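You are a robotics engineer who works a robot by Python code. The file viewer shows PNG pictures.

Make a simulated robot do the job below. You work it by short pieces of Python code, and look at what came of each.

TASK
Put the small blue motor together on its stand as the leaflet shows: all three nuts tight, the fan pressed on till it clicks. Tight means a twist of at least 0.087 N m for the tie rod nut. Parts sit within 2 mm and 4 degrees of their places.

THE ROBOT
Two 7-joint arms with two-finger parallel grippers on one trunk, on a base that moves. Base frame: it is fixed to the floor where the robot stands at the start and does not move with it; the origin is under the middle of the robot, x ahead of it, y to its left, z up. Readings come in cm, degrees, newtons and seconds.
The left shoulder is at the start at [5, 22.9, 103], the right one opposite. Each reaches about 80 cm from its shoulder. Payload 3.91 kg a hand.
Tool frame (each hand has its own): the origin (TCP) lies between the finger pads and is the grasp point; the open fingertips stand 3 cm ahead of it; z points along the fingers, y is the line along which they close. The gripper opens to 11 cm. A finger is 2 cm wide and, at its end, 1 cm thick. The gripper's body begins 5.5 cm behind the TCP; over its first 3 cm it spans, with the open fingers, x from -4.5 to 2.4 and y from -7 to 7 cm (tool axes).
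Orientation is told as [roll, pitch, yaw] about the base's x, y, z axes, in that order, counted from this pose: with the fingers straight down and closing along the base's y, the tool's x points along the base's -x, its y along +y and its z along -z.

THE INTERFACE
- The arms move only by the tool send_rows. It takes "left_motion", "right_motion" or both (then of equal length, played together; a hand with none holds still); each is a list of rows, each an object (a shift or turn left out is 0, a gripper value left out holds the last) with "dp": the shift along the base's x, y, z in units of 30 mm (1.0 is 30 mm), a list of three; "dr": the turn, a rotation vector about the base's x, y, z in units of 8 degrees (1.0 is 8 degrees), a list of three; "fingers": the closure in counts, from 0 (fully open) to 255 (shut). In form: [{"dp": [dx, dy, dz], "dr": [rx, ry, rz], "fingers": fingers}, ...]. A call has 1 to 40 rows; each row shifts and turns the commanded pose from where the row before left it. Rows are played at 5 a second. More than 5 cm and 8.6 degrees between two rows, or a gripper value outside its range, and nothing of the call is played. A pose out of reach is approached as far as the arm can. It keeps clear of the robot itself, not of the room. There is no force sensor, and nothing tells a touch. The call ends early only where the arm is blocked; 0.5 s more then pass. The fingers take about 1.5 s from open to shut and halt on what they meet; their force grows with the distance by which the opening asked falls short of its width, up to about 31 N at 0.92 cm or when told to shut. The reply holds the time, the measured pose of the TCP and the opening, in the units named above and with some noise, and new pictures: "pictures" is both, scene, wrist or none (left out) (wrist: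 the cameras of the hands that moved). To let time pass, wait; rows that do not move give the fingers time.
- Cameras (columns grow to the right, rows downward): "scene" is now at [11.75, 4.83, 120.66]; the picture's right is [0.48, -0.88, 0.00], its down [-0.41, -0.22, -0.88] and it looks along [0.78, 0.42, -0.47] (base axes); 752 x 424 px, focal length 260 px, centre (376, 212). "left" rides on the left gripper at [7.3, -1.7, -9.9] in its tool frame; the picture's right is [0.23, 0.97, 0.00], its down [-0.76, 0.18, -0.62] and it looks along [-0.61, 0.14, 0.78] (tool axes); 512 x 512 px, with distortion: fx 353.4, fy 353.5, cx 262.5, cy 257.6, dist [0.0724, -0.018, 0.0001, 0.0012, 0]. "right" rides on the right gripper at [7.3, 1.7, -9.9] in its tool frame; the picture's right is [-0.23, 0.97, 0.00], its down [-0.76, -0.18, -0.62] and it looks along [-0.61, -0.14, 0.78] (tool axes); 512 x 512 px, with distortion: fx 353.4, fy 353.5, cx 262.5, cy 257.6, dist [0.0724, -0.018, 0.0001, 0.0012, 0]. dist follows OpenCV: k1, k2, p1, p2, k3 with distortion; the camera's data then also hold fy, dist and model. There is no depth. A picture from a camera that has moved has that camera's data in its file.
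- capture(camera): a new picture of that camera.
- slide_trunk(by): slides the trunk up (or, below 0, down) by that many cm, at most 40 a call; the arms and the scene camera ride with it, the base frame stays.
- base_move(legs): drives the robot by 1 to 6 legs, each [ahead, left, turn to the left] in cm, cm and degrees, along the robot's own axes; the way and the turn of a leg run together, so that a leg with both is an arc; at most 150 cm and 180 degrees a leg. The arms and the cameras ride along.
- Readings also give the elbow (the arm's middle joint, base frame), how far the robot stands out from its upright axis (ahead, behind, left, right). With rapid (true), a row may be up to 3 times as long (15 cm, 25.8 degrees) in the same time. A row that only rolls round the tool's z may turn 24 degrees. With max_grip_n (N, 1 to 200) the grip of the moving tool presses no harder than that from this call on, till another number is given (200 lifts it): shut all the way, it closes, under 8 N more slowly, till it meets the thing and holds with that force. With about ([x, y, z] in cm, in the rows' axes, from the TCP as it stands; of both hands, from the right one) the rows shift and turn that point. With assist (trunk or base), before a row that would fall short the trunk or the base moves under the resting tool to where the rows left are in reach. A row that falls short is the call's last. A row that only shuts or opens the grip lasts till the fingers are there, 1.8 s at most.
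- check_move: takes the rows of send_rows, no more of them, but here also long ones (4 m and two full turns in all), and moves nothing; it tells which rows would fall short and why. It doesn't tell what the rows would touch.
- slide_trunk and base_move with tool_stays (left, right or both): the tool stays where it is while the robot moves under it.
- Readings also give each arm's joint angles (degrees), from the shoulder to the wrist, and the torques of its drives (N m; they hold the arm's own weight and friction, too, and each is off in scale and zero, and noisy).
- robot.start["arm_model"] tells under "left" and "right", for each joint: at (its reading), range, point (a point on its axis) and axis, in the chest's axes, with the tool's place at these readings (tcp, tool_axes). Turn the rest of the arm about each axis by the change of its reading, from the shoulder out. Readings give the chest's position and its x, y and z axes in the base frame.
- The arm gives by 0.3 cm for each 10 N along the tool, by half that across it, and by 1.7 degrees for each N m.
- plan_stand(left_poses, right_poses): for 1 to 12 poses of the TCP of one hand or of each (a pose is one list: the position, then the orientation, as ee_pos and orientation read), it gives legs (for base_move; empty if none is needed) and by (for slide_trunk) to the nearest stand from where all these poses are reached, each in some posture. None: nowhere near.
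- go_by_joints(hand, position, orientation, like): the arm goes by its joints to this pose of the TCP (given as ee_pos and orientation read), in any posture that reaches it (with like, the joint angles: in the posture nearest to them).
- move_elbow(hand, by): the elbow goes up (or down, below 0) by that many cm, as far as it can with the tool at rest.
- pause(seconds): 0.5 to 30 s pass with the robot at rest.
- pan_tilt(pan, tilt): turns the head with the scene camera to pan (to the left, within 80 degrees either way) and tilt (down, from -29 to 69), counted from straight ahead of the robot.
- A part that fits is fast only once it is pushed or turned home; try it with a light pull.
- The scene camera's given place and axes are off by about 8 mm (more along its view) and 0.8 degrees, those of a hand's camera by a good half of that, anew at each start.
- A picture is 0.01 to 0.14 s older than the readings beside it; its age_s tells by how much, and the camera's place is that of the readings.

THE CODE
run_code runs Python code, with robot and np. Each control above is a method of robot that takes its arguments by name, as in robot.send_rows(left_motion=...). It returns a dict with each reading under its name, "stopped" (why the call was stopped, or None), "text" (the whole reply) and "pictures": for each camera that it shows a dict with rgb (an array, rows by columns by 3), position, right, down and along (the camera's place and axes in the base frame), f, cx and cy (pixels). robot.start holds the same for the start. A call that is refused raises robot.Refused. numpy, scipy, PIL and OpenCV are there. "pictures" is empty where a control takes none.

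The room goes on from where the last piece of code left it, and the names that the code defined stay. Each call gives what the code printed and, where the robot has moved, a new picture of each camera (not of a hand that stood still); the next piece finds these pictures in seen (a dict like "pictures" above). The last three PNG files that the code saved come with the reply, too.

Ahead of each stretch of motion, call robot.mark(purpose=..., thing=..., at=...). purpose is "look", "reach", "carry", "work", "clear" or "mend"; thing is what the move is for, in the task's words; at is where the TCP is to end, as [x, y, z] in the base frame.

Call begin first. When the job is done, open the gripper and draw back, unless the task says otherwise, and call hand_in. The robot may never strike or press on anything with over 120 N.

Request:
begin()

```text
The code runs in /workdir/runs/start0.
time: 0.0
left_ee_pos: [27.65, 31.3, 118.58]
left_orientation: [0.0, -0.1, 0.0]
left_opening: 11.0
left_joint angles: [4.3, 130.4, 38.0, 100.3, -37.1, 113.7, -144.7]
left_joint torques: [4.26, 6.68, 3.4, -3.87, 0.01, 0.01, -0.01]
left_elbow: [5.25, 45.68, 124.03]
right_ee_pos: [34.91, 4.61, 112.54]
right_orientation: [0.0, 0.1, -0.1]
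right_opening: 10.99
right_joint angles: [117.6, 2.0, -68.3, 78.8, -64.6, 115.2, -92.0]
right_joint torques: [12.17, 2.27, 4.83, -2.44, 0.08, 0.11, 0.14]
right_elbow: [32.3, -22.13, 118.02]
trunk travel left (down, up): [-25.0, 25.3]
robot x, y, heading: [-0.0, -0.18, -0.0]
stands out: [39.9, 29.5, 53.2, 29.5]
chest position: [0.01, 0.06, 102.86]
chest axes: [[1.0, 0.0, 0.0], [0.0, 1.0, 0.0], [0.0, 0.0, 1.0]]
head pan, tilt: [28.7, 27.8]
at 0 s; pictures: scene, right, left
```

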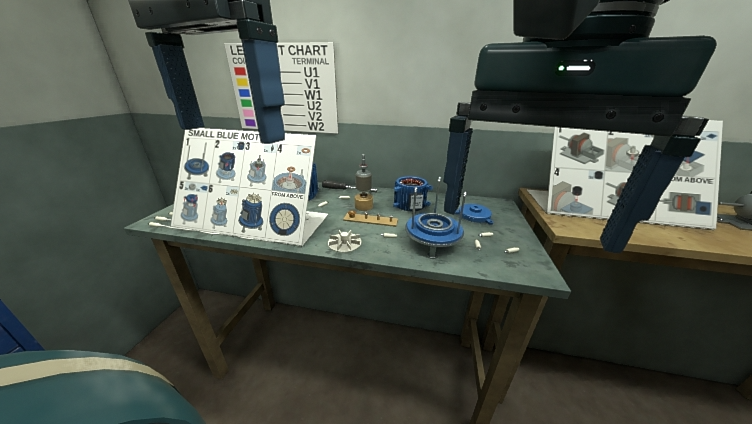

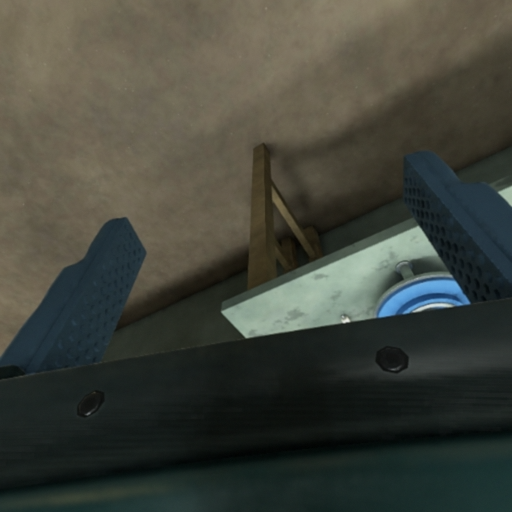

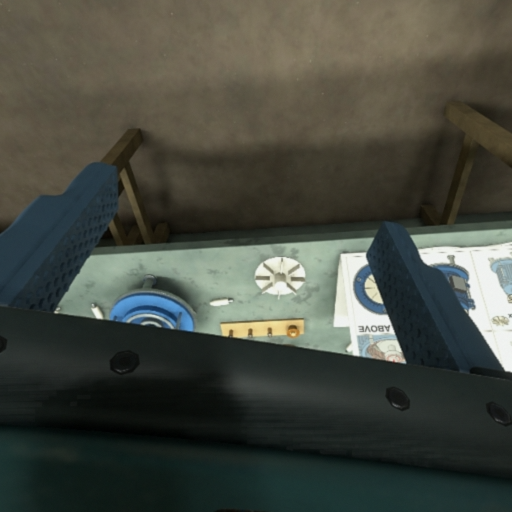

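```python
from PIL import Image
import cv2, json
s=robot.start
print({k:v for k,v in s.items() if k not in('pictures','text')})
for k,p in s['pictures'].items():
    print(k,{a:b for a,b in p.items() if a!='rgb'})
def crop(p,box,scale,name):
    im=Image.fromarray(p['rgb'] if isinstance(p,dict) else p).crop(box)
    im=im.resize((int(im.width*scale),int(im.height*scale)),Image.BICUBIC)
    im.save(name)
crop(s['pictures']['scene'],(160,115,330,255),6,'a.png')
crop(s['pictures']['scene'],(300,140,540,280),5,'b.png')
```

```text
{'stopped': None, 'time': 0.0, 'left_ee_pos': [27.65, 31.3, 118.58], 'left_orientation': [0.0, -0.1, 0.0], 'left_opening': 11.0, 'left_joint angles': [4.3, 130.4, 38.0, 100.3, -37.1, 113.7, -144.7], 'left_joint torques': [4.26, 6.68, 3.4, -3.87, 0.01, 0.01, -0.01], 'left_elbow': [5.25, 45.68, 124.03], 'right_ee_pos': [34.91, 4.61, 112.54], 'right_orientation': [0.0, 0.1, -0.1], 'right_opening': 10.99, 'right_joint angles': [117.6, 2.0, -68.3, 78.8, -64.6, 115.2, -92.0], 'right_joint torques': [12.17, 2.27, 4.83, -2.44, 0.08, 0.11, 0.14], 'right_elbow': [32.3, -22.13, 118.02], 'trunk travel left (down, up)': [-25.0, 25.3], 'robot x, y, heading': [-0.0, -0.18, -0.0], 'stands out': [39.9, 29.5, 53.2, 29.5], 'chest position': [0.01, 0.06, 102.86], 'chest axes': [[1.0, 0.0, 0.0], [0.0, 1.0, 0.0], [0.0, 0.0, 1.0]], 'head pan, tilt': [28.7, 27.8], 'arm_model': {'left': {'at': [4.29, 130.4, 38.02, 100.27, -37.13, 113.72, -144.71], 'range': [[-66.0, 170.0], [-23.0, 147.0], [-147.0, 147.0], [2.0, 144.0], [-164.0, 164.0], [-115.0, 115.0], [-172.0, 172.0]], 'point': [[5.0, 16.46, 0.0], [5.0, 22.9, 0.0], [4.55, 29.98, 6.01], [5.0, 45.71, 21.09], [12.34, 41.99, 26.42], [27.58, 31.21, 34.64], [27.59, 31.21, 29.14]], 'axis': [[0.0, -1.0, 0.0], [0.9972, 0.0, 0.0748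], [0.0485, -0.7615, -0.6463], [0.6591, 0.5106, -0.5522], [-0.7471, 0.5286, -0.403], [0.5774, 0.8164, 0.0003], [-0.0009, 0.0002, 1.0]], 'slides': [False, False, False, False, False, False, False], 'tcp': [27.6, 31.2, 15.64], 'tool_axes': [[-1.0, -0.0004, -0.0009], [-0.0004, 1.0, -0.0002], [0.0009, -0.0002, -1.0]]}, 'right': {'at': [117.61, 1.97, -68.34, 78.79, -64.63, 115.16, -92.04], 'range': [[-66.0, 170.0], [-23.0, 147.0], [-147.0, 147.0], [2.0, 144.0], [-164.0, 164.0], [-115.0, 115.0], [-172.0, 172.0]], 'point': [[5.0, -16.46, 0.0], [5.0, -22.9, 0.0], [13.24, -23.22, 4.31], [32.17, -22.11, 15.04], [34.27, -13.86, 19.9], [34.93, 4.6, 28.58], [34.93, 4.6, 23.08]], 'axis': [[0.0, -1.0, 0.0], [0.4634, 0.0, -0.8862], [0.8856, -0.0344, 0.4631], [-0.4419, -0.3688, 0.8177], [0.0323, 0.9044, 0.4254], [-0.9994, 0.0357, 0.0], [0.0, 0.0002, -1.0]], 'slides': [False, False, False, False, False, False, False], 'tcp': [34.93, 4.6, 9.58], 'tool_axes': [[-1.0, 0.0001, 0.0], [0.0001, 1.0, 0.0002], [0.0, 0.0002, -1.0]]}}}
scene {'position': array([ 11.75,   4.83, 120.66]), 'right': array([ 0.4804, -0.8771,  0.    ]), 'down': array([-0.4092, -0.2241, -0.8845]), 'along': array([ 0.7758,  0.4249, -0.4665]), 'f': 260.5, 'cx': 376.0, 'cy': 212.0, 'age_s': 0.035}
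right {'position': array([ 27.58,   6.3 , 122.49]), 'right': array([ 0.2253,  0.9743, -0.0012]), 'down': array([ 0.7621, -0.1755,  0.6233]), 'along': array([ 0.6071, -0.1413, -0.782 ]), 'f': 353.4, 'cx': 262.5, 'cy': 257.6, 'fy': 353.5, 'dist': array([ 0.0724, -0.018 ,  0.0001,  0.0012,  0.    ]), 'model': 'radial', 'age_s': 0.046}
left {'position': array([ 20.28,  29.34, 128.57]), 'right': array([-0.2284,  0.9736, -0.    ]), 'down': array([0.7615, 0.1786, 0.623 ]), 'along': array([ 0.6065,  0.1423, -0.7823]), 'f': 353.4, 'cx': 262.5, 'cy': 257.6, 'fy': 353.5, 'dist': array([ 0.0724, -0.018 ,  0.0001,  0.0012,  0.    ]), 'model': 'radial', 'age_s': 0.055}
at 0 s; pictures: a.png, b.png
```

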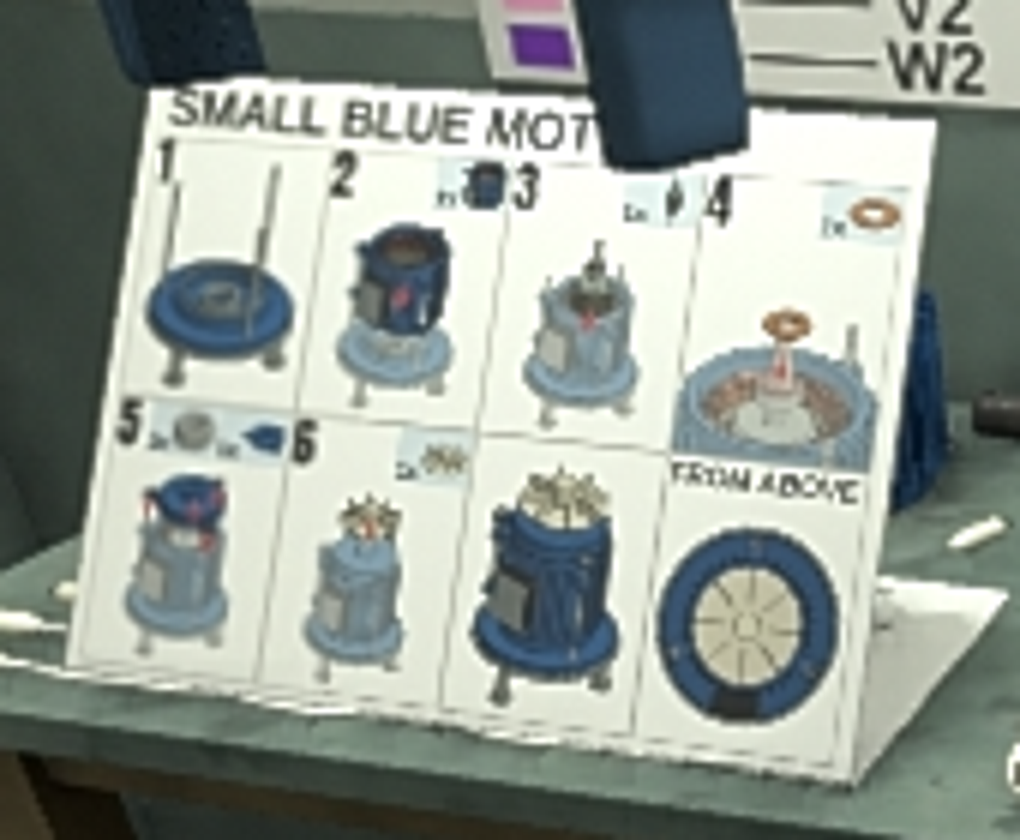

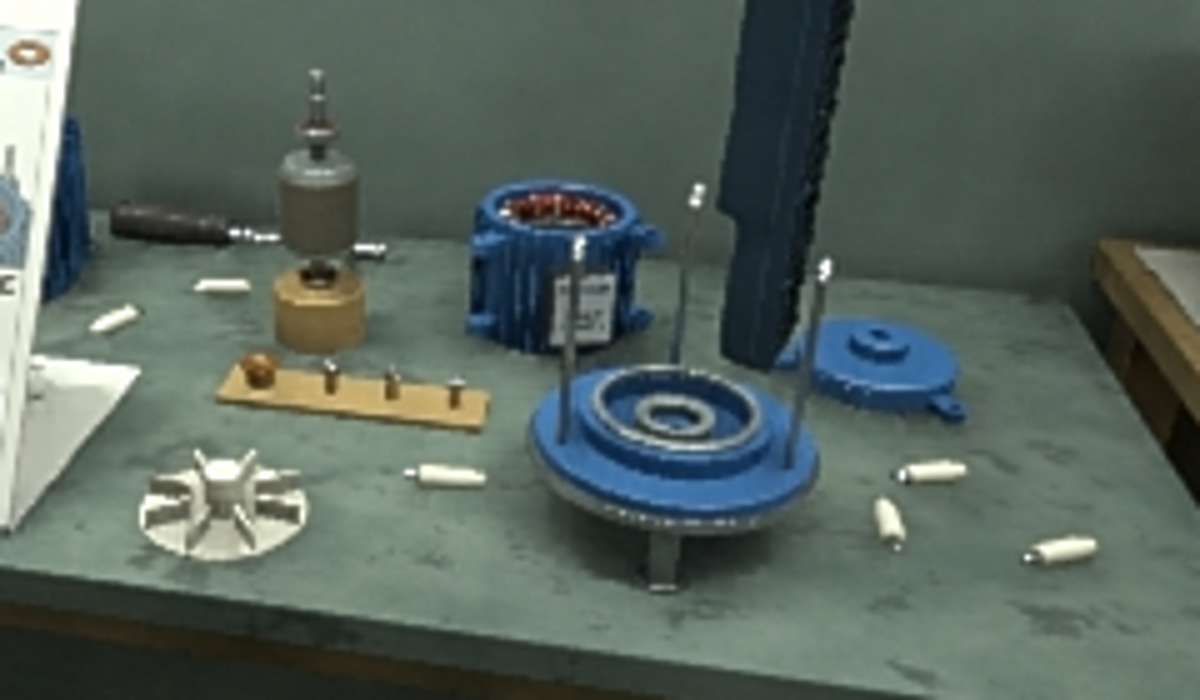

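```python
from scipy.spatial.transform import Rotation as Rot
def ray(p,u,v):
    if 'dist' in p:
        K=np.array([[p['f'],0,p['cx']],[0,p['fy'],p['cy']],[0,0,1]])
        x,y=cv2.undistortPoints(np.array([[[u,v]]],float),K,np.array(p['dist'],float))[0,0]
    else:
        x,y=(u-p['cx'])/p['f'],(v-p['cy'])/p['f']
    d=x*np.array(p['right'])+y*np.array(p['down'])+np.array(p['along'])
    return np.array(p['position'],float),d/np.linalg.norm(d)
def onz(p,u,v,z):
    o,d=ray(p,u,v); return o+d*(z-o[2])/d[2]
def tri(*obs):
    A=np.zeros((3,3));b=np.zeros(3);rs=[]
    for p,u,v in obs:
        o,d=ray(p,u,v);M=np.eye(3)-np.outer(d,d);A+=M;b+=M@o;rs.append((o,M))
    X=np.linalg.solve(A,b)
    return X,[round(float(np.linalg.norm(M@(X-o))),2) for o,M in rs]
def proj(p,X):
    X=np.atleast_2d(np.array(X,float))-np.array(p['position'])
    x=X@p['right'];y=X@p['down'];z=X@p['along']
    x=x/z;y=y/z
    if 'dist' in p:
        k1,k2,p1,p2,k3=p['dist'];r2=x*x+y*y;f=1+k1*r2+k2*r2*r2+k3*r2**3
        x,y=x*f+2*p1*x*y+p2*(r2+2*x*x),y*f+p1*(r2+2*y*y)+2*p2*x*y
    return np.c_[p['cx']+p['f']*x,p['cy']+p.get('fy',p['f'])*y]
np.set_printoptions(precision=2,suppress=True,linewidth=160)
S0=s['pictures']['scene'];L0=s['pictures']['left'];R0=s['pictures']['right']
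print('fan',tri((S0,344.6,234.5),(L0,280,277)))
print('washer',tri((S0,352,214),(L0,293,331)))
print('corner',tri((S0,570,291),(R0,222,302)))
crop(L0,(80,230,400,380),4,'a.png')
crop(R0,(200,200,512,350),4,'b.png')
```

```text
fan (array([60.88, 41.92, 81.27]), [0.28, 0.28])
washer (array([76.48, 49.37, 78.89]), [0.28, 0.28])
corner (array([ 71.63, -12.16,  76.89]), [0.61, 0.61])
at 0 s; pictures: a.png, b.png
```

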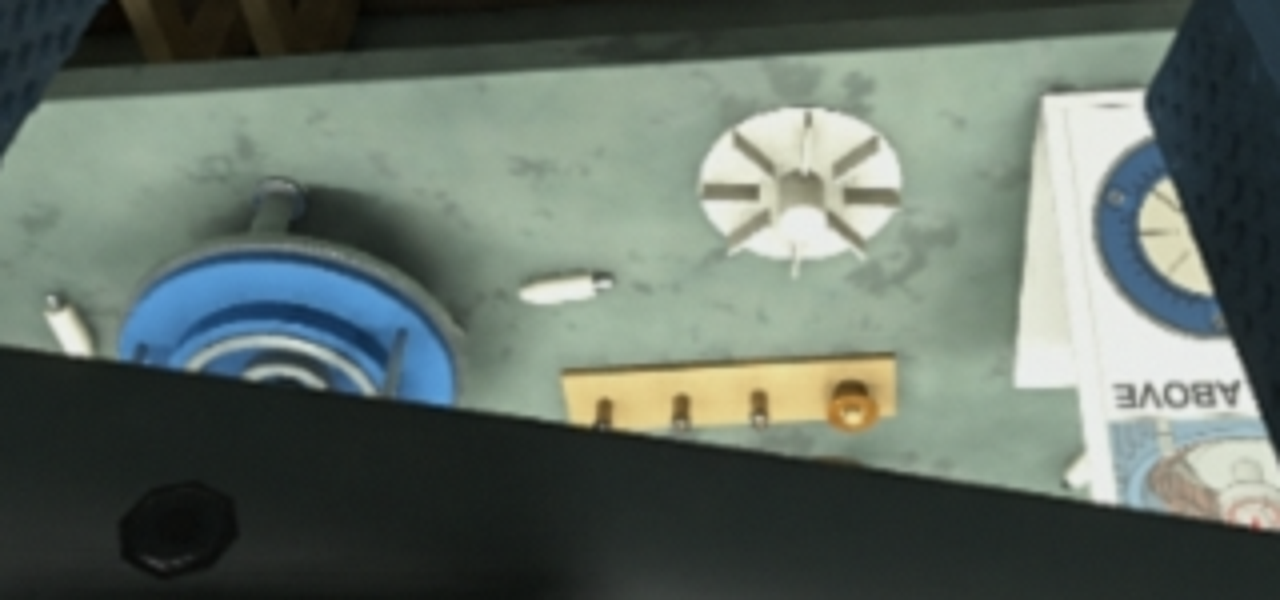

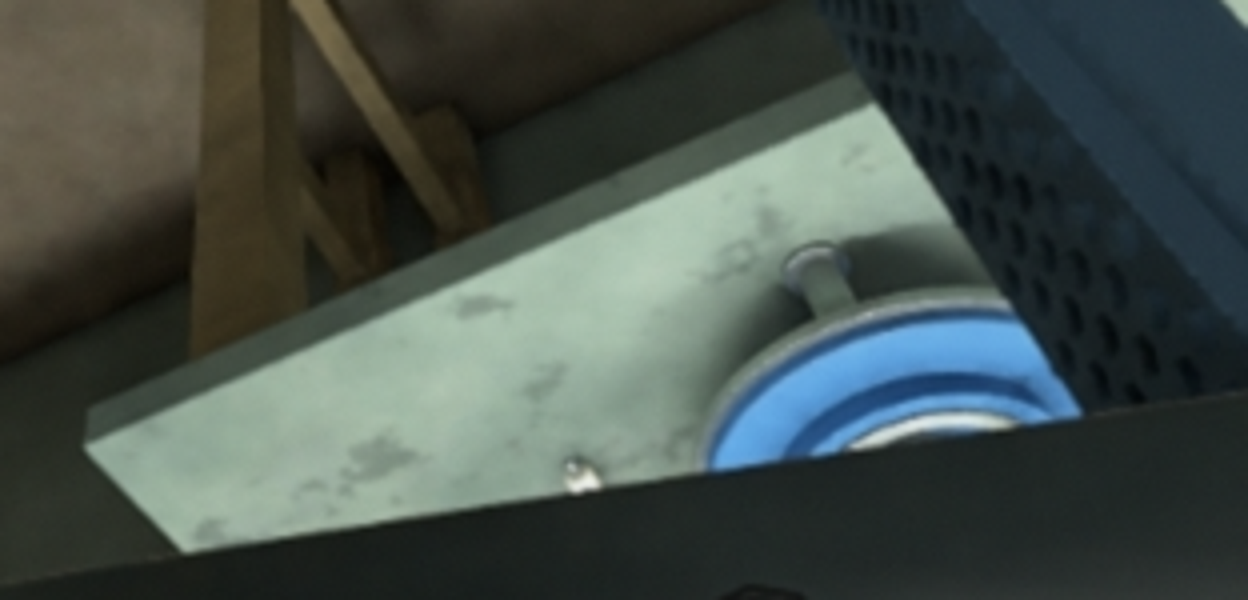

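```python
for z in (76,78):
  print('z',z)
  for n,(u,v) in dict(cFR=(570,291),cFL=(125,228),cBR=(514,199),foot=(432.6,257),fan=(344.6,243),rackL=(344,220),rackR=(397,226),rotorblock=(364,206),housing=(412,204),cap=(476,217),leafL=(171,226),leafR=(303,245)).items():
    print(n,onz(S0,u,v,z))
print(tri((S0,432.6,257),(L0,80+280/4,230+200/4),(R0,200+817/4,200+268/4)))
print(onz(L0,80,230+100/4,77),onz(L0,80+1170/4,230+30/4,77))
```

```text
z 76
cFR [ 73.11 -13.18  76.  ]
cFL [ 36.43 112.55  76.  ]
cBR [122.85   1.81  76.  ]
foot [70.13 18.94 76.  ]
fan [64.02 44.19 76.  ]
rackL [75.46 52.39 76.  ]
rackR [80.61 34.56 76.  ]
rotorblock [88.14 51.93 76.  ]
housing [98.64 36.4  76.  ]
cap [99.72 12.58 76.  ]
leafL [ 44.4  100.67  76.  ]
leafR [57.24 54.41 76.  ]
z 78
cFR [ 70.36 -12.37  78.  ]
cFL [ 35.32 107.73  78.  ]
cBR [117.88   1.95  78.  ]
foot [67.51 18.31 78.  ]
fan [61.68 42.43 78.  ]
rackL [72.61 50.26 78.  ]
rackR [77.52 33.23 78.  ]
rotorblock [84.72 49.82 78.  ]
housing [94.75 34.99 78.  ]
cap [95.78 12.23 78.  ]
leafL [42.93 96.38 78.  ]
leafR [55.21 52.19 78.  ]
(array([68.84, 19.2 , 78.05]), [1.09, 0.66, 0.98])
[67.28  6.14 77.  ] [51.38 56.65 77.  ]
at 0 s; pictures: none, as the robot has not moved
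```

```python
import time
robot.mark(purpose="look",thing="leaflet",at=[27.65,31.3,118.58])
r=robot.pan_tilt(pan=17,tilt=30)
def cap(cam,n=1):
    ps=[robot.capture(camera=cam)['pictures'][cam] for i in range(n)]
    p=dict(ps[-1]); p['rgb']=np.clip(np.mean([q['rgb'].astype(float) for q in ps],0)+.5,0,255).astype(np.uint8)
    for k in ('position','right','down','along'): p[k]=np.mean([q[k] for q in ps],0)
    return p
S1=cap('scene',6)
print({a:b for a,b in S1.items() if a!='rgb'})
crop(S1,(40,95,280,265),5,'a.png')
```

```text
{'position': array([ 12.45,   2.9 , 120.28]), 'right': array([ 0.29, -0.96,  0.  ]), 'down': array([-0.48, -0.15, -0.87]), 'along': array([ 0.83,  0.25, -0.5 ]), 'f': 260.5, 'cx': 376.0, 'cy': 212.0, 'age_s': 0.043}
at 1 s; pictures: scene, a.png
```

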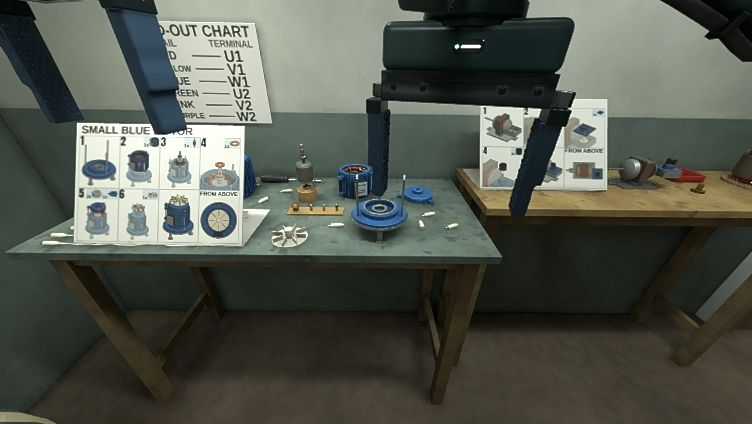

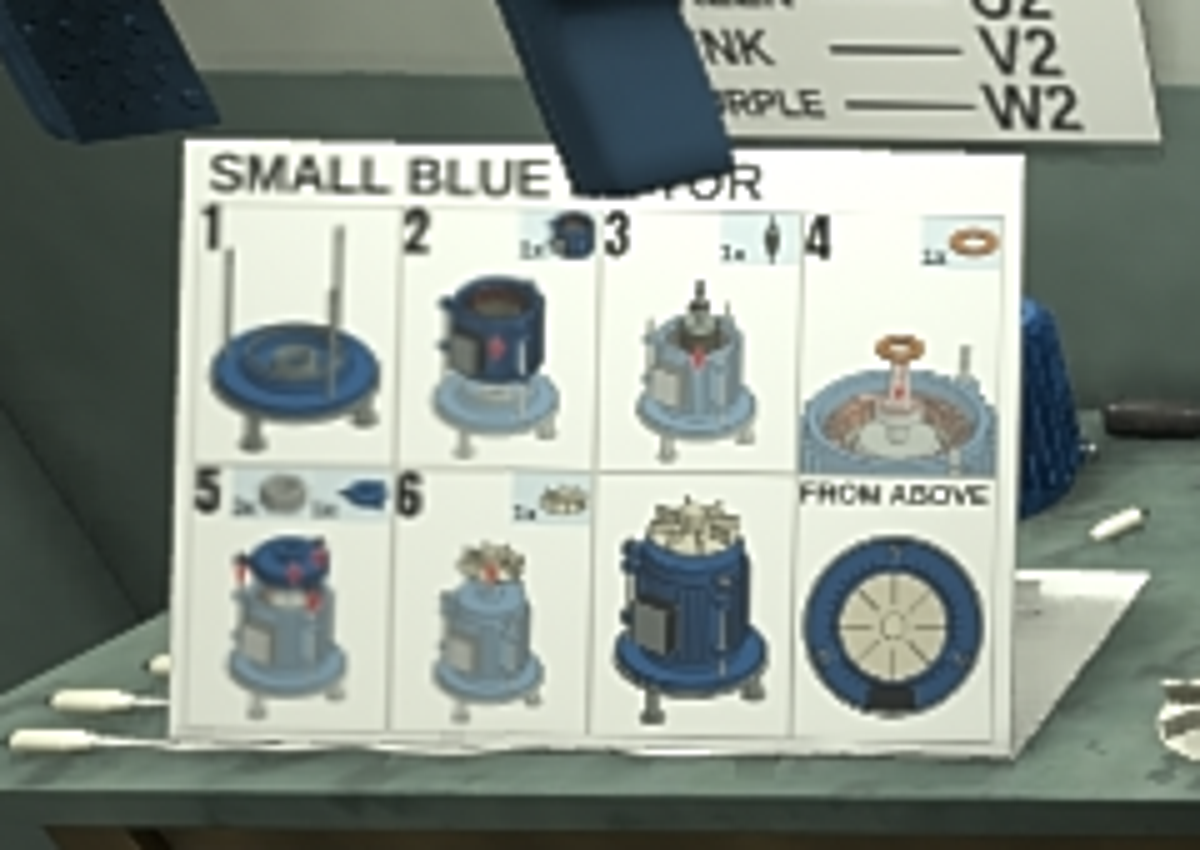

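```python
crop(S1,(230,130,510,275),4.5,'a.png')
zt=77.5
A=onz(S1,501,258,zt);B=onz(S1,7,253,zt)
print(A,B,np.degrees(np.arctan2(-(B-A)[0],(B-A)[1])))
th=np.radians(16.5);ea=np.array([np.cos(th),np.sin(th),0]);eb=np.array([-np.sin(th),np.cos(th),0])
def ab(X): return np.array([X@ea,X@eb,X[2]])
for n,(u,v,z) in dict(cFR=(501,258,zt),cFL=(7,253,zt),stand=(379,209,85),fan=(290,240,zt),rackL=(288,213,zt),rackR=(343,213,zt),rotorblock=(308,198,zt),housing=(356,192,zt),cap=(418,197,zt),leafR=(243,246,zt),leg=(438,403,0),legL=(170,400,0)).items():
    X=onz(S1,u,v,z);print(n,X,ab(X))
```

```text
[ 70.42 -12.33  77.5 ] [ 35.36 109.51  77.5 ] 16.052839720644123
cFR [ 70.42 -12.33  77.5 ] [ 64.02 -31.82  77.5 ]
cFL [ 35.36 109.51  77.5 ] [65.01 94.96 77.5 ]
stand [72.81 20.42 85.  ] [75.62 -1.1  85.  ]
fan [61.62 42.8  77.5 ] [71.24 23.53 77.5 ]
rackL [74.42 51.83 77.5 ] [86.08 28.56 77.5 ]
rackR [79.66 34.64 77.5 ] [86.22 10.59 77.5 ]
rotorblock [85.96 51.07 77.5 ] [96.92 24.56 77.5 ]
housing [95.74 36.21 77.5 ] [102.08   7.53  77.5 ]
cap [98.39 13.05 77.5 ] [ 98.04 -15.43  77.5 ]
leafR [55.58 53.32 77.5 ] [68.43 35.34 77.5 ]
leg [70.51 -5.78  0.  ] [ 65.97 -25.57   0.  ]
legL [39.55 99.57  0.  ] [66.2  84.23  0.  ]
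at 1 s; pictures: a.png
```

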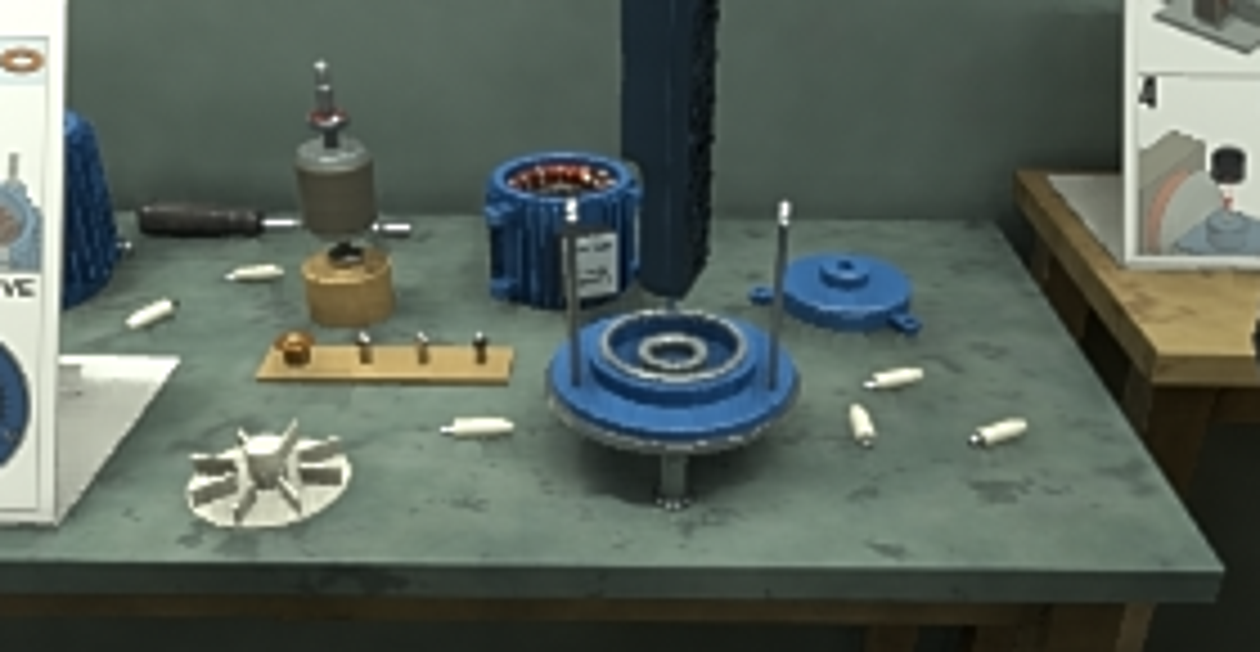

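```python
from scipy.optimize import least_squares
AM=s['arm_model']
def fk(hand,q,pts=False):
    m=AM[hand];R=np.eye(3);t=np.zeros(3);P=[]
    for i in range(7):
        p=np.array(m['point'][i]);a=np.array(m['axis'][i]);a=a/np.linalg.norm(a)
        P.append(R@p+t)
        Ri=Rot.from_rotvec(a*np.radians(q[i]-m['at'][i])).as_matrix()
        t=t+R@(p-Ri@p);R=R@Ri
    T=R@np.array(m['tcp'])+t;RT=R@np.array(m['tool_axes']).T
    return (T,RT,np.array(P)) if pts else (T,RT)
R_0=np.diag([-1.,1,-1])
def Rori(o): return Rot.from_euler('xyz',o,degrees=True).as_matrix()@R_0
def oriR(R): return Rot.from_matrix(R@R_0).as_euler('xyz',degrees=True)
def ik(hand,pos,R,q0,w=1e-3):
    lo,hi=np.array(AM[hand]['range']).T
    def f(q):
        T,RT=fk(hand,q)
        return np.r_[T-pos,20*Rot.from_matrix(RT@R.T).as_rotvec(),w*(q-q0)]
    r=least_squares(f,np.clip(q0,lo+1.1,hi-1.1),bounds=(lo+1,hi-1))
    return r.x,np.linalg.norm(r.fun[:6])
for u,v in [(76,124),(244,126)]:
    o,d=ray(S1,u,v)
    bb={76:81,244:35.3}[u]
    t=(bb-o@eb)/(d@eb);print('leaflet top',ab(o+t*d))
print(ab(onz(S1,73,243,zt)))
def W(a,b,z): return a*ea+b*eb+np.array([0,0,z])
poses=[list(W(102,7.5,88))+[0,0,16],list(W(102,7.5,105))+[0,0,16],list(W(97,24.5,92))+[0,0,16],list(W(98,-15.4,80))+[0,0,16],list(W(76,-1,110))+[0,0,16],list(W(76,-1,96))+[0,0,16],list(W(71,23.5,80))+[0,0,16],list(W(86,26,80.5))+[0,0,16]]
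r=robot.plan_stand(right_poses=poses);print(r['text'] if 'text' in r else r)
r=robot.plan_stand(right_poses=[poses[i] for i in (0,1,3,4,5)],left_poses=[poses[i] for i in (2,4,5,6,7)]);print(r['text'] if 'text' in r else r)
```

```text
leaflet top [ 85.09  81.   105.7 ]
leaflet top [ 84.71  35.3  105.32]
[69.4  82.27 77.5 ]
legs: [[37.5, 37.5, 0.0], [0.0, 0.0, 30.0]]
by: 0.0
legs: [[37.5, 30.0, 0.0], [0.0, 0.0, 15.0]]
by: 20.0
at 1 s; pictures: scene
```

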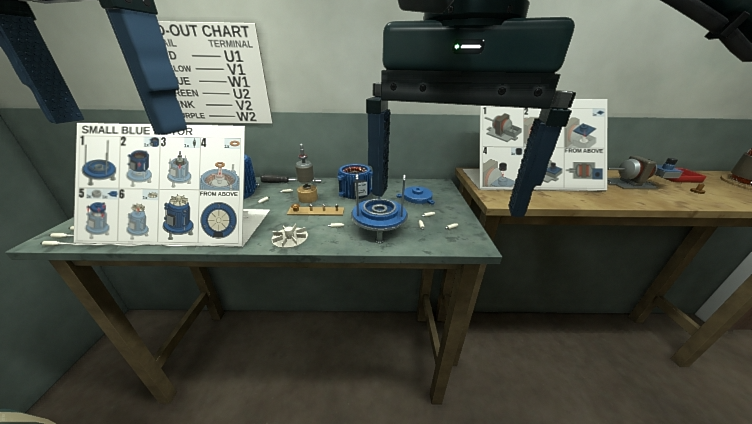

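```python
th=np.radians(16.0);ea=np.array([np.cos(th),np.sin(th),0]);eb=np.array([-np.sin(th),np.cos(th),0])
tg=dict(hous=(102,8.3,88),housUp=(102,8.3,107),rot=(97,25.3,92),rotUp=(97,25.3,100),cap=(98,-14.6,80),stHi=(76,-0.5,113),stLo=(76,-0.5,95),fan=(71,24,80),wash=(86,27,80.5),nut=(86,13,80.5))
def margin(hand,q):
    lo,hi=np.array(AM[hand]['range']).T
    return np.minimum(q-lo,hi-q)[:6].min()
seeds={'right':[np.array(x,float) for x in ([60,20,-50,70,-40,90,0],[30,60,-30,80,30,90,0],[80,10,-70,70,-70,100,0],[30,20,0,70,0,60,0])],'left':[np.array(x,float) for x in ([60,20,50,70,40,90,0],[30,60,30,80,-30,90,0],[80,10,70,70,70,100,0],[30,20,0,70,0,60,0])]}
for (a0,b0,h) in [(42,15,115),(42,15,123),(45,15,120),(40,10,120)]:
  print(a0,b0,h)
  for hand in ('right','left'):
    out=[]
    for n,t in tg.items():
        best=None
        for sd in seeds[hand][:3]:
            q,e=ik(hand,np.array(t)-[a0,b0,h],R_0,sd)
            sc=(round(e,1),-margin(hand,q))
            if best is None or sc<best[0]: best=(sc,q)
        out.append(f"{n}:{best[0][0]}/{-best[0][1]:.0f}")
    print('  ',hand,' '.join(out))
```

```text
42 15 115
   right hous:0.0/29 housUp:0.0/18 rot:0.0/3 rotUp:0.0/3 cap:0.0/41 stHi:0.0/1 stLo:0.0/15 fan:0.0/21 wash:0.0/13 nut:0.0/39
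   left hous:1.4/1 housUp:1.7/1 rot:0.0/14 rotUp:0.0/6 cap:12.4/1 stHi:0.0/6 stLo:0.0/10 fan:0.0/16 wash:0.0/21 nut:0.0/24
42 15 123
   right hous:0.0/24 housUp:0.0/26 rot:0.4/1 rotUp:0.0/3 cap:0.0/49 stHi:0.0/2 stLo:0.0/18 fan:0.0/18 wash:0.0/8 nut:0.0/35
   left hous:2.5/1 housUp:1.1/1 rot:0.0/23 rotUp:0.0/14 cap:14.0/1 stHi:0.0/10 stLo:0.0/11 fan:0.0/25 wash:0.0/31 nut:0.0/29
45 15 120
   right hous:0.0/33 housUp:0.0/21 rot:0.0/9 rotUp:0.0/11 cap:0.0/47 stHi:0.0/1 stLo:0.0/10 fan:0.0/19 wash:0.0/12 nut:0.0/39
   left hous:0.1/1 housUp:0.0/6 rot:0.0/18 rotUp:0.0/9 cap:12.1/1 stHi:0.0/9 stLo:0.0/10 fan:0.0/21 wash:0.0/26 nut:0.0/28
40 10 120
   right hous:0.8/6 housUp:0.0/8 rot:3.6/1 rotUp:3.2/1 cap:0.0/47 stHi:0.0/1 stLo:0.0/24 fan:0.0/10 wash:1.3/1 nut:0.0/26
   left hous:1.7/4 housUp:0.9/3 rot:0.0/20 rotUp:0.0/12 cap:11.1/1 stHi:0.0/7 stLo:0.0/14 fan:0.0/24 wash:0.0/28 nut:0.0/29
at 1 s; pictures: none, as the robot has not moved
```

```python
robot.mark(purpose="look",thing="the way to the bench",at=[34.9,4.6,112.5])
r=robot.pan_tilt(pan=0,tilt=54)
S2=cap('scene',3)
print({a:b for a,b in S2.items() if a!='rgb'})
```

```text
{'position': array([ 10.86,   0.  , 116.47]), 'right': array([-0., -1.,  0.]), 'down': array([-0.81,  0.  , -0.59]), 'along': array([ 0.59, -0.  , -0.81]), 'f': 260.5, 'cx': 376.0, 'cy': 212.0, 'age_s': 0.025}
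at 2 s; pictures: scene
```

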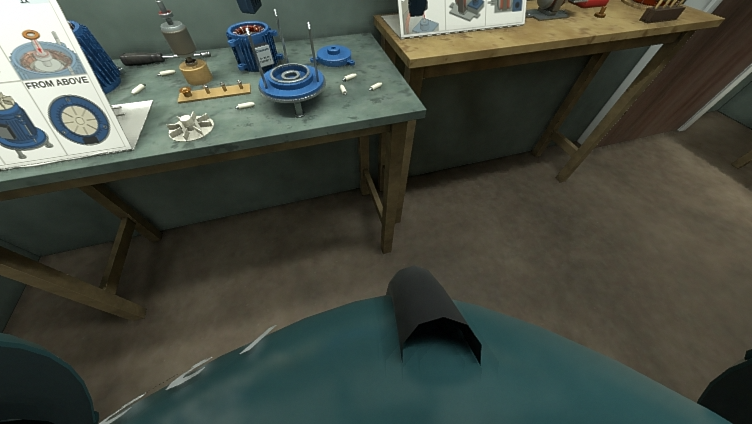

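```python
robot.mark(purpose="reach",thing="the motor stand on the bench",at=[68.5,40.0,112.5])
r=robot.base_move(legs=[[39.6,21.0,16.0]])
print(r['text'])
S3=cap('scene',6)
print({a:b for a,b in S3.items() if a!='rgb'})
crop(S3,(230,40,560,290),4,'a.png')
```

```text
time: 5.2
left_ee_pos: [54.36, 63.85, 118.67]
left_orientation: [0.0, -0.1, 16.2]
left_opening: 11.0
left_joint angles: [4.3, 130.4, 38.0, 100.3, -37.1, 113.7, -144.7]
left_joint torques: [4.5, 6.78, 3.52, -3.6, -0.07, -0.03, 0.02]
left_elbow: [28.35, 71.68, 123.81]
right_ee_pos: [68.7, 40.38, 112.54]
right_orientation: [0.0, 0.0, 16.1]
right_opening: 10.99
right_joint angles: [117.6, 2.0, -68.3, 78.8, -64.6, 115.2, -92.0]
right_joint torques: [12.13, 2.57, 4.52, -2.14, 0.05, -0.03, 0.03]
right_elbow: [73.65, 14.06, 117.9]
trunk travel left (down, up): [-25.0, 25.3]
robot x, y, heading: [36.11, 25.97, 16.2]
stands out: [39.8, 29.5, 53.1, 29.5]
chest position: [36.33, 26.31, 103.06]
chest axes: [[0.9609, 0.2767, 0.0006], [-0.2767, 0.9609, 0.0002], [-0.0005, -0.0004, 1.0]]
head pan, tilt: [0.0, 54.0]
{'position': array([ 46.83,  29.25, 116.48]), 'right': array([ 0.28, -0.96, -0.  ]), 'down': array([-0.78, -0.22, -0.59]), 'along': array([ 0.57,  0.16, -0.81]), 'f': 260.5, 'cx': 376.0, 'cy': 212.0, 'age_s': 0.048}
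at 5 s; pictures: scene, right, left, a.png
```

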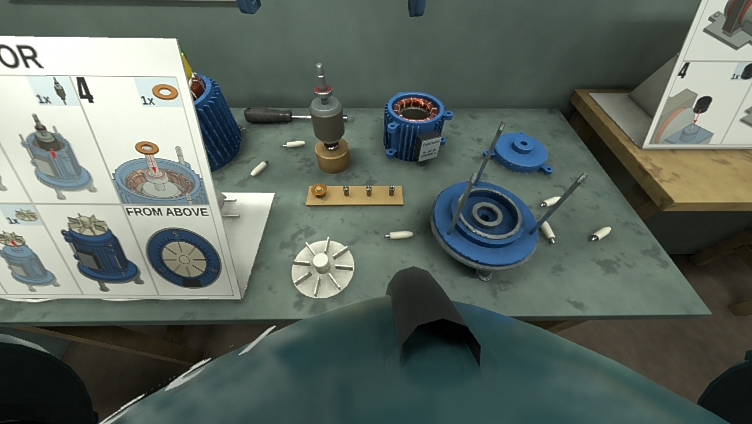

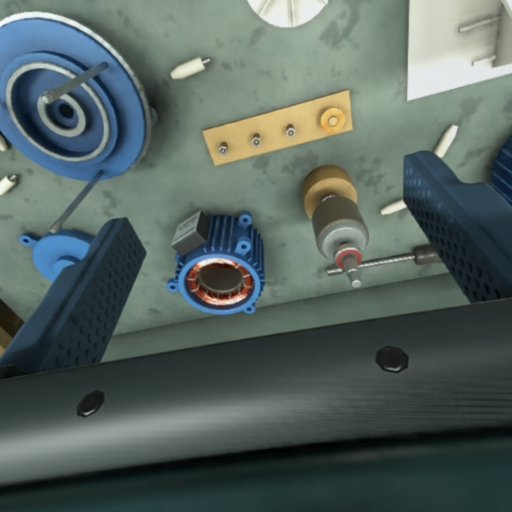

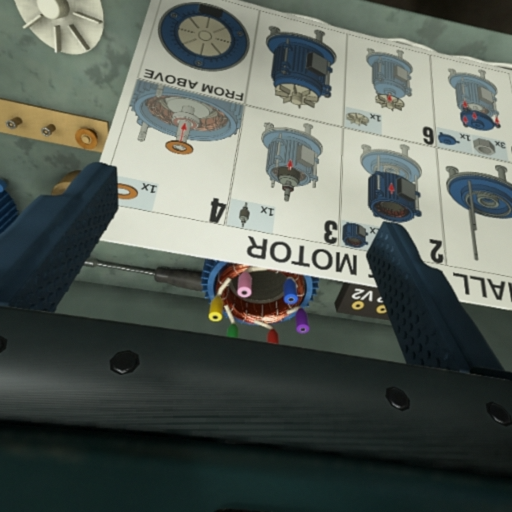

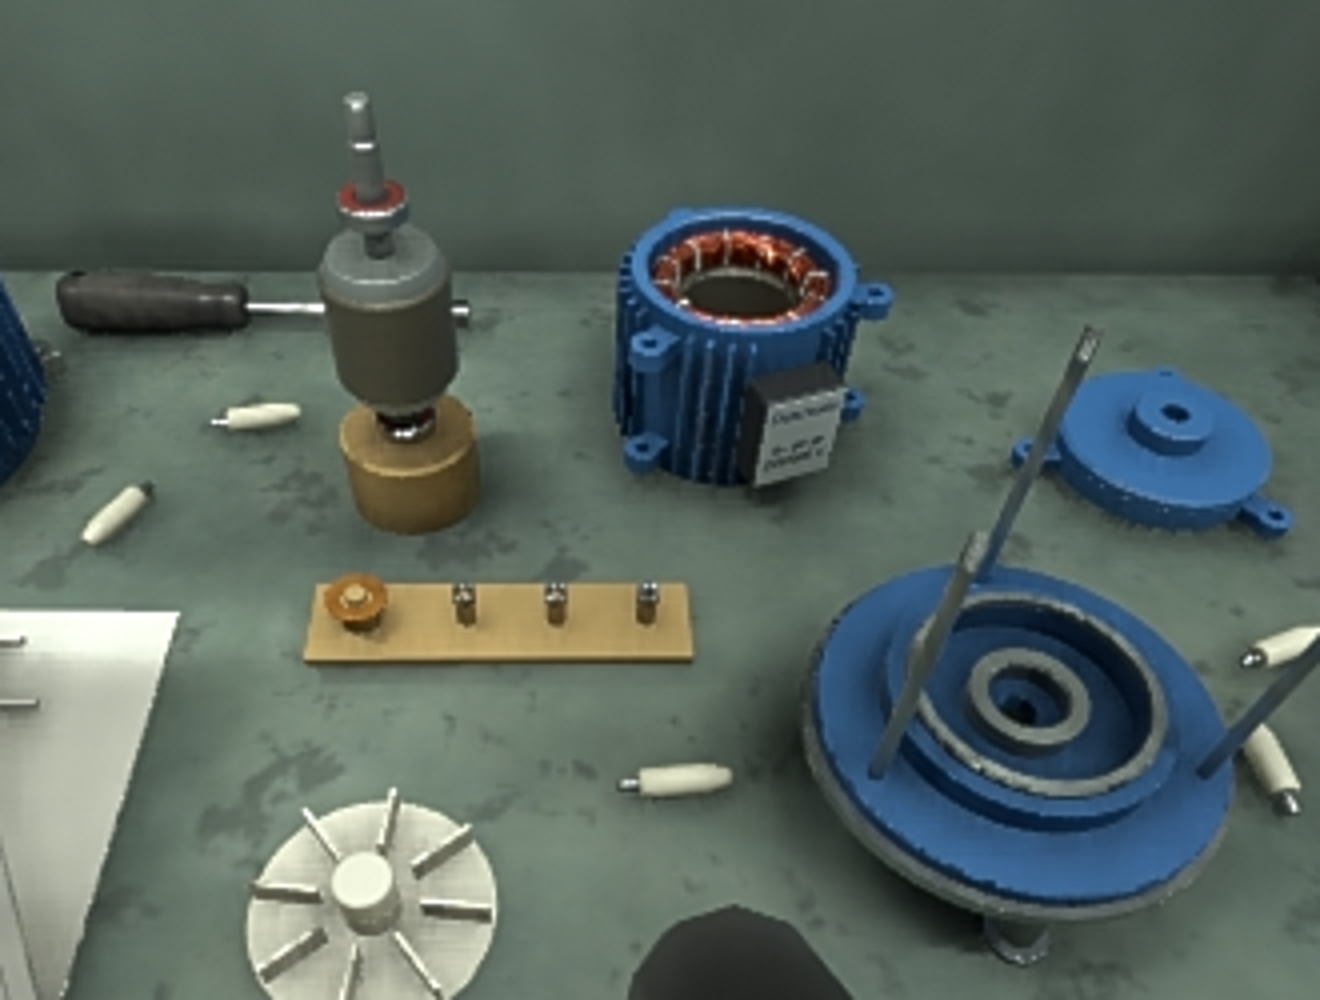

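```python
R3=cap('right',6);L3=cap('left',6)
crop(R3,(0,0,380,330),3.5,'a.png')
im=Image.fromarray(L3['rgb']).crop((100,0,512,290)).rotate(180).resize((412*3,290*3),Image.BICUBIC);im.save('b.png')
crop(S3,(0,30,260,310),4,'c.png')
print({a:b for a,b in R3.items() if a!='rgb'})
```

```text
{'position': array([ 61.25,  40.07, 122.41]), 'right': array([-0.05,  1.  ,  0.  ]), 'down': array([0.78, 0.04, 0.62]), 'along': array([ 0.62,  0.03, -0.78]), 'f': 353.4, 'cx': 262.5, 'cy': 257.6, 'fy': 353.5, 'dist': array([ 0.07, -0.02,  0.  ,  0.  ,  0.  ]), 'model': 'radial', 'age_s': 0.025}
at 5 s; pictures: a.png, b.png, c.png
```

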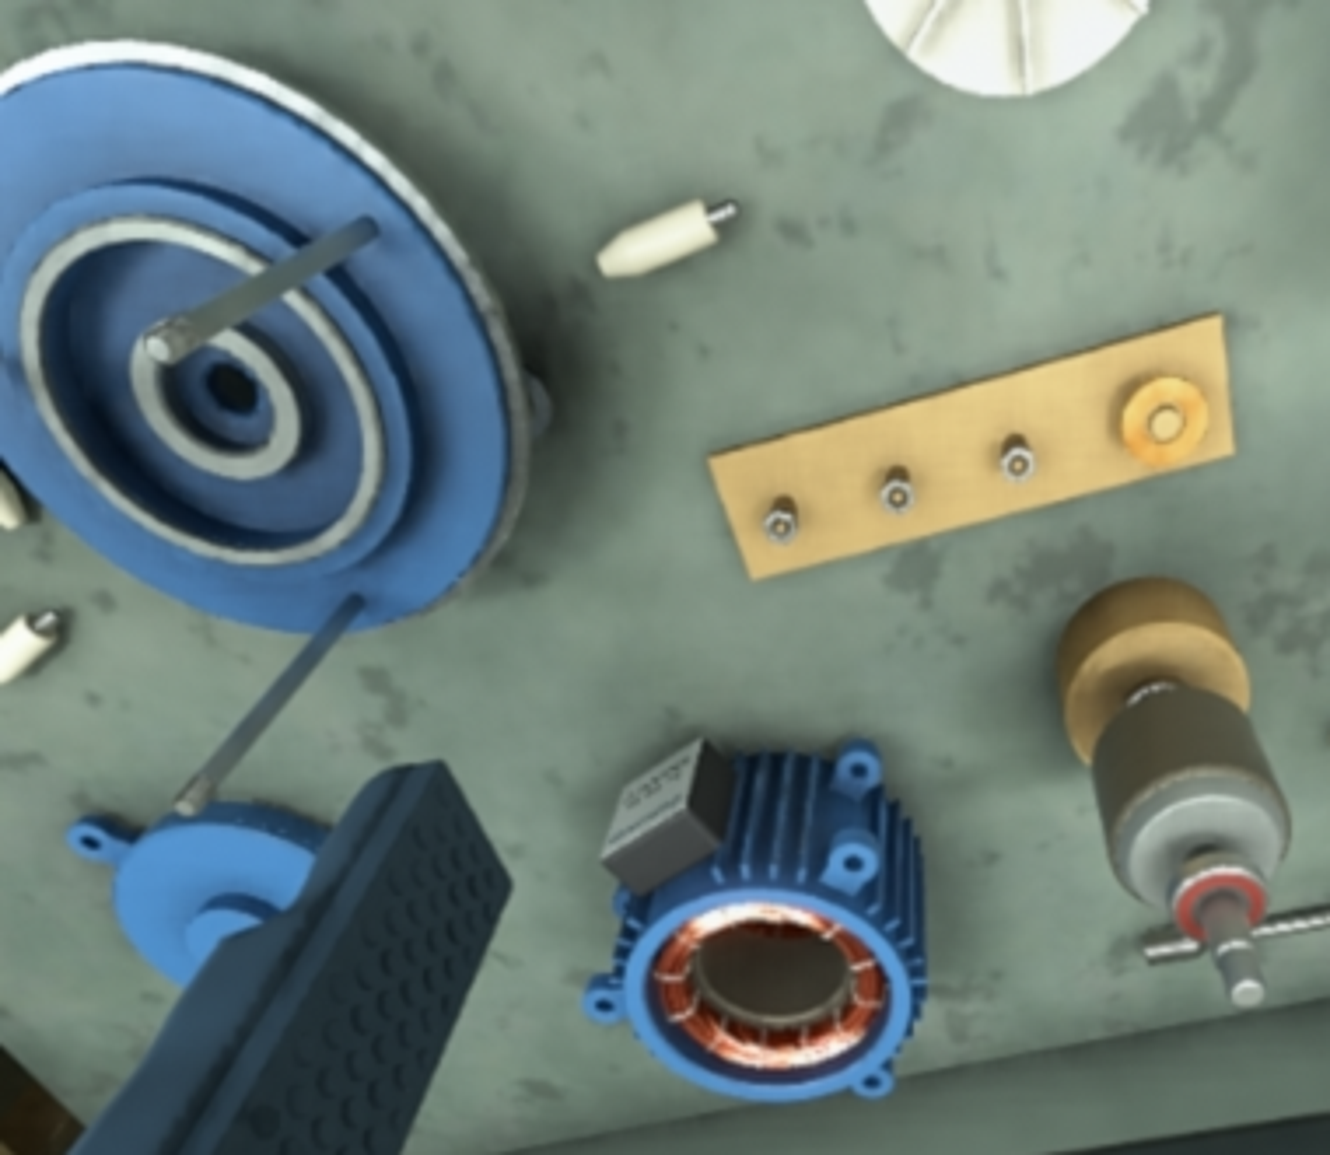

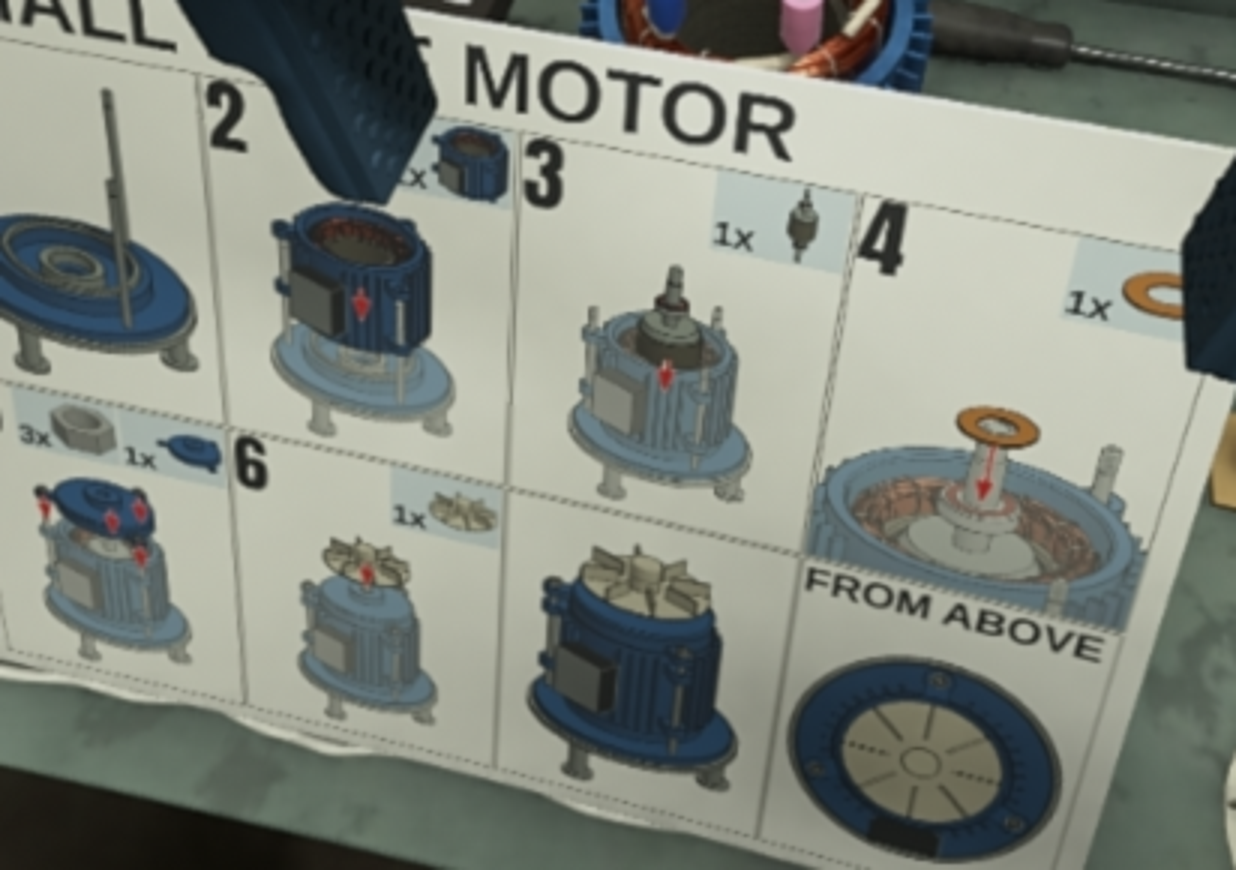

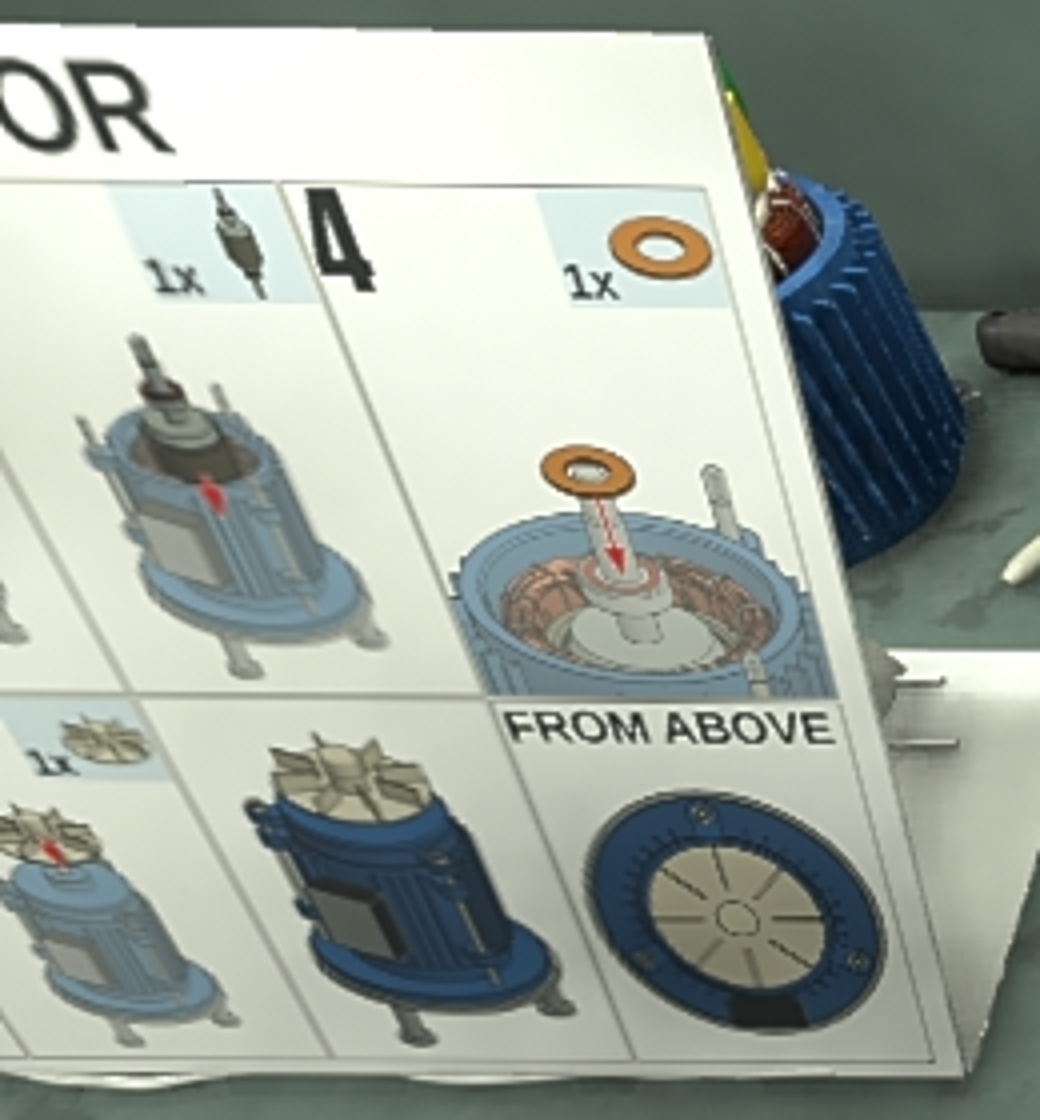

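```python
th=np.radians(16.2);ea=np.array([np.cos(th),np.sin(th),0]);eb=np.array([-np.sin(th),np.cos(th),0])
RW=np.c_[ea,eb,[0,0,1]]
def r3(x,y): return (R3,x/3.5,y/3.5)
def s3(x,y): return (S3,230+x/4,40+y/4)
F=dict(rodFLt=[r3(158,347),s3(977,538)],rodFLb=[r3(370,228),s3(877,773)],rodBt=[r3(184,806),s3(1093,330)],rodBb=[r3(357,603),s3(983,577)],
 hFL=[r3(853,863),s3(651,345)],hR=[r3(603,1002),s3(873,295)],hFLlow=[r3(858,768),s3(645,447)],rotTip=[r3(1247,991),s3(357,98)],
 n1=[r3(781,526),s3(647,592)],n2=[r3(897,496),s3(555,592)],n3=[r3(1018,464),s3(463,592)],wash=[r3(1165,424),s3(355,593)],
 rkFR=[r3(709,459),s3(693,657)],rkBR=[r3(753,580),s3(688,585)],rkFL=[r3(1221,315),s3(305,658)],rkBL=[r3(1236,453),s3(318,585)],capFR=[r3(91,841),s3(1273,516)])
for n,o in F.items():
    X,e=tri(*o);print(n,ab(X),e)
crop(S3,(420,100,620,300),6,'a.png')
crop(S3,(370,75,470,175),10,'b.png')
crop(R3,(155,200,275,325),9,'c.png')
```

```text
rodFLt [73.7   4.24 95.08] [0.37, 0.37]
rodFLb [73.89  4.08 82.11] [0.37, 0.37]
rodBt [84.09 -2.32 94.55] [0.3, 0.3]
rodBb [84.29 -2.46 81.69] [0.41, 0.41]
hFL [97.19 12.04 84.52] [0.49, 0.49]
hR [102.15  -0.09  84.05] [0.3, 0.3]
hFLlow [96.87 12.07 78.28] [0.5, 0.5]
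rotTip [94.67 24.23 97.45] [0.66, 0.66]
n1 [85.88 12.29 78.99] [0.36, 0.36]
n2 [85.68 16.65 79.25] [0.36, 0.36]
n3 [85.48 20.98 79.5 ] [0.37, 0.37]
wash [85.26 25.98 79.73] [0.36, 0.36]
rkFR [83.72 10.03 76.72] [0.35, 0.35]
rkBR [88.69  9.98 76.29] [0.4, 0.4]
rkFL [82.88 28.34 77.86] [0.34, 0.34]
rkBL [87.59 28.52 77.66] [0.4, 0.4]
capFR [ 94.2  -22.77  75.81] [0.07, 0.07]
at 5 s; pictures: a.png, b.png, c.png
```

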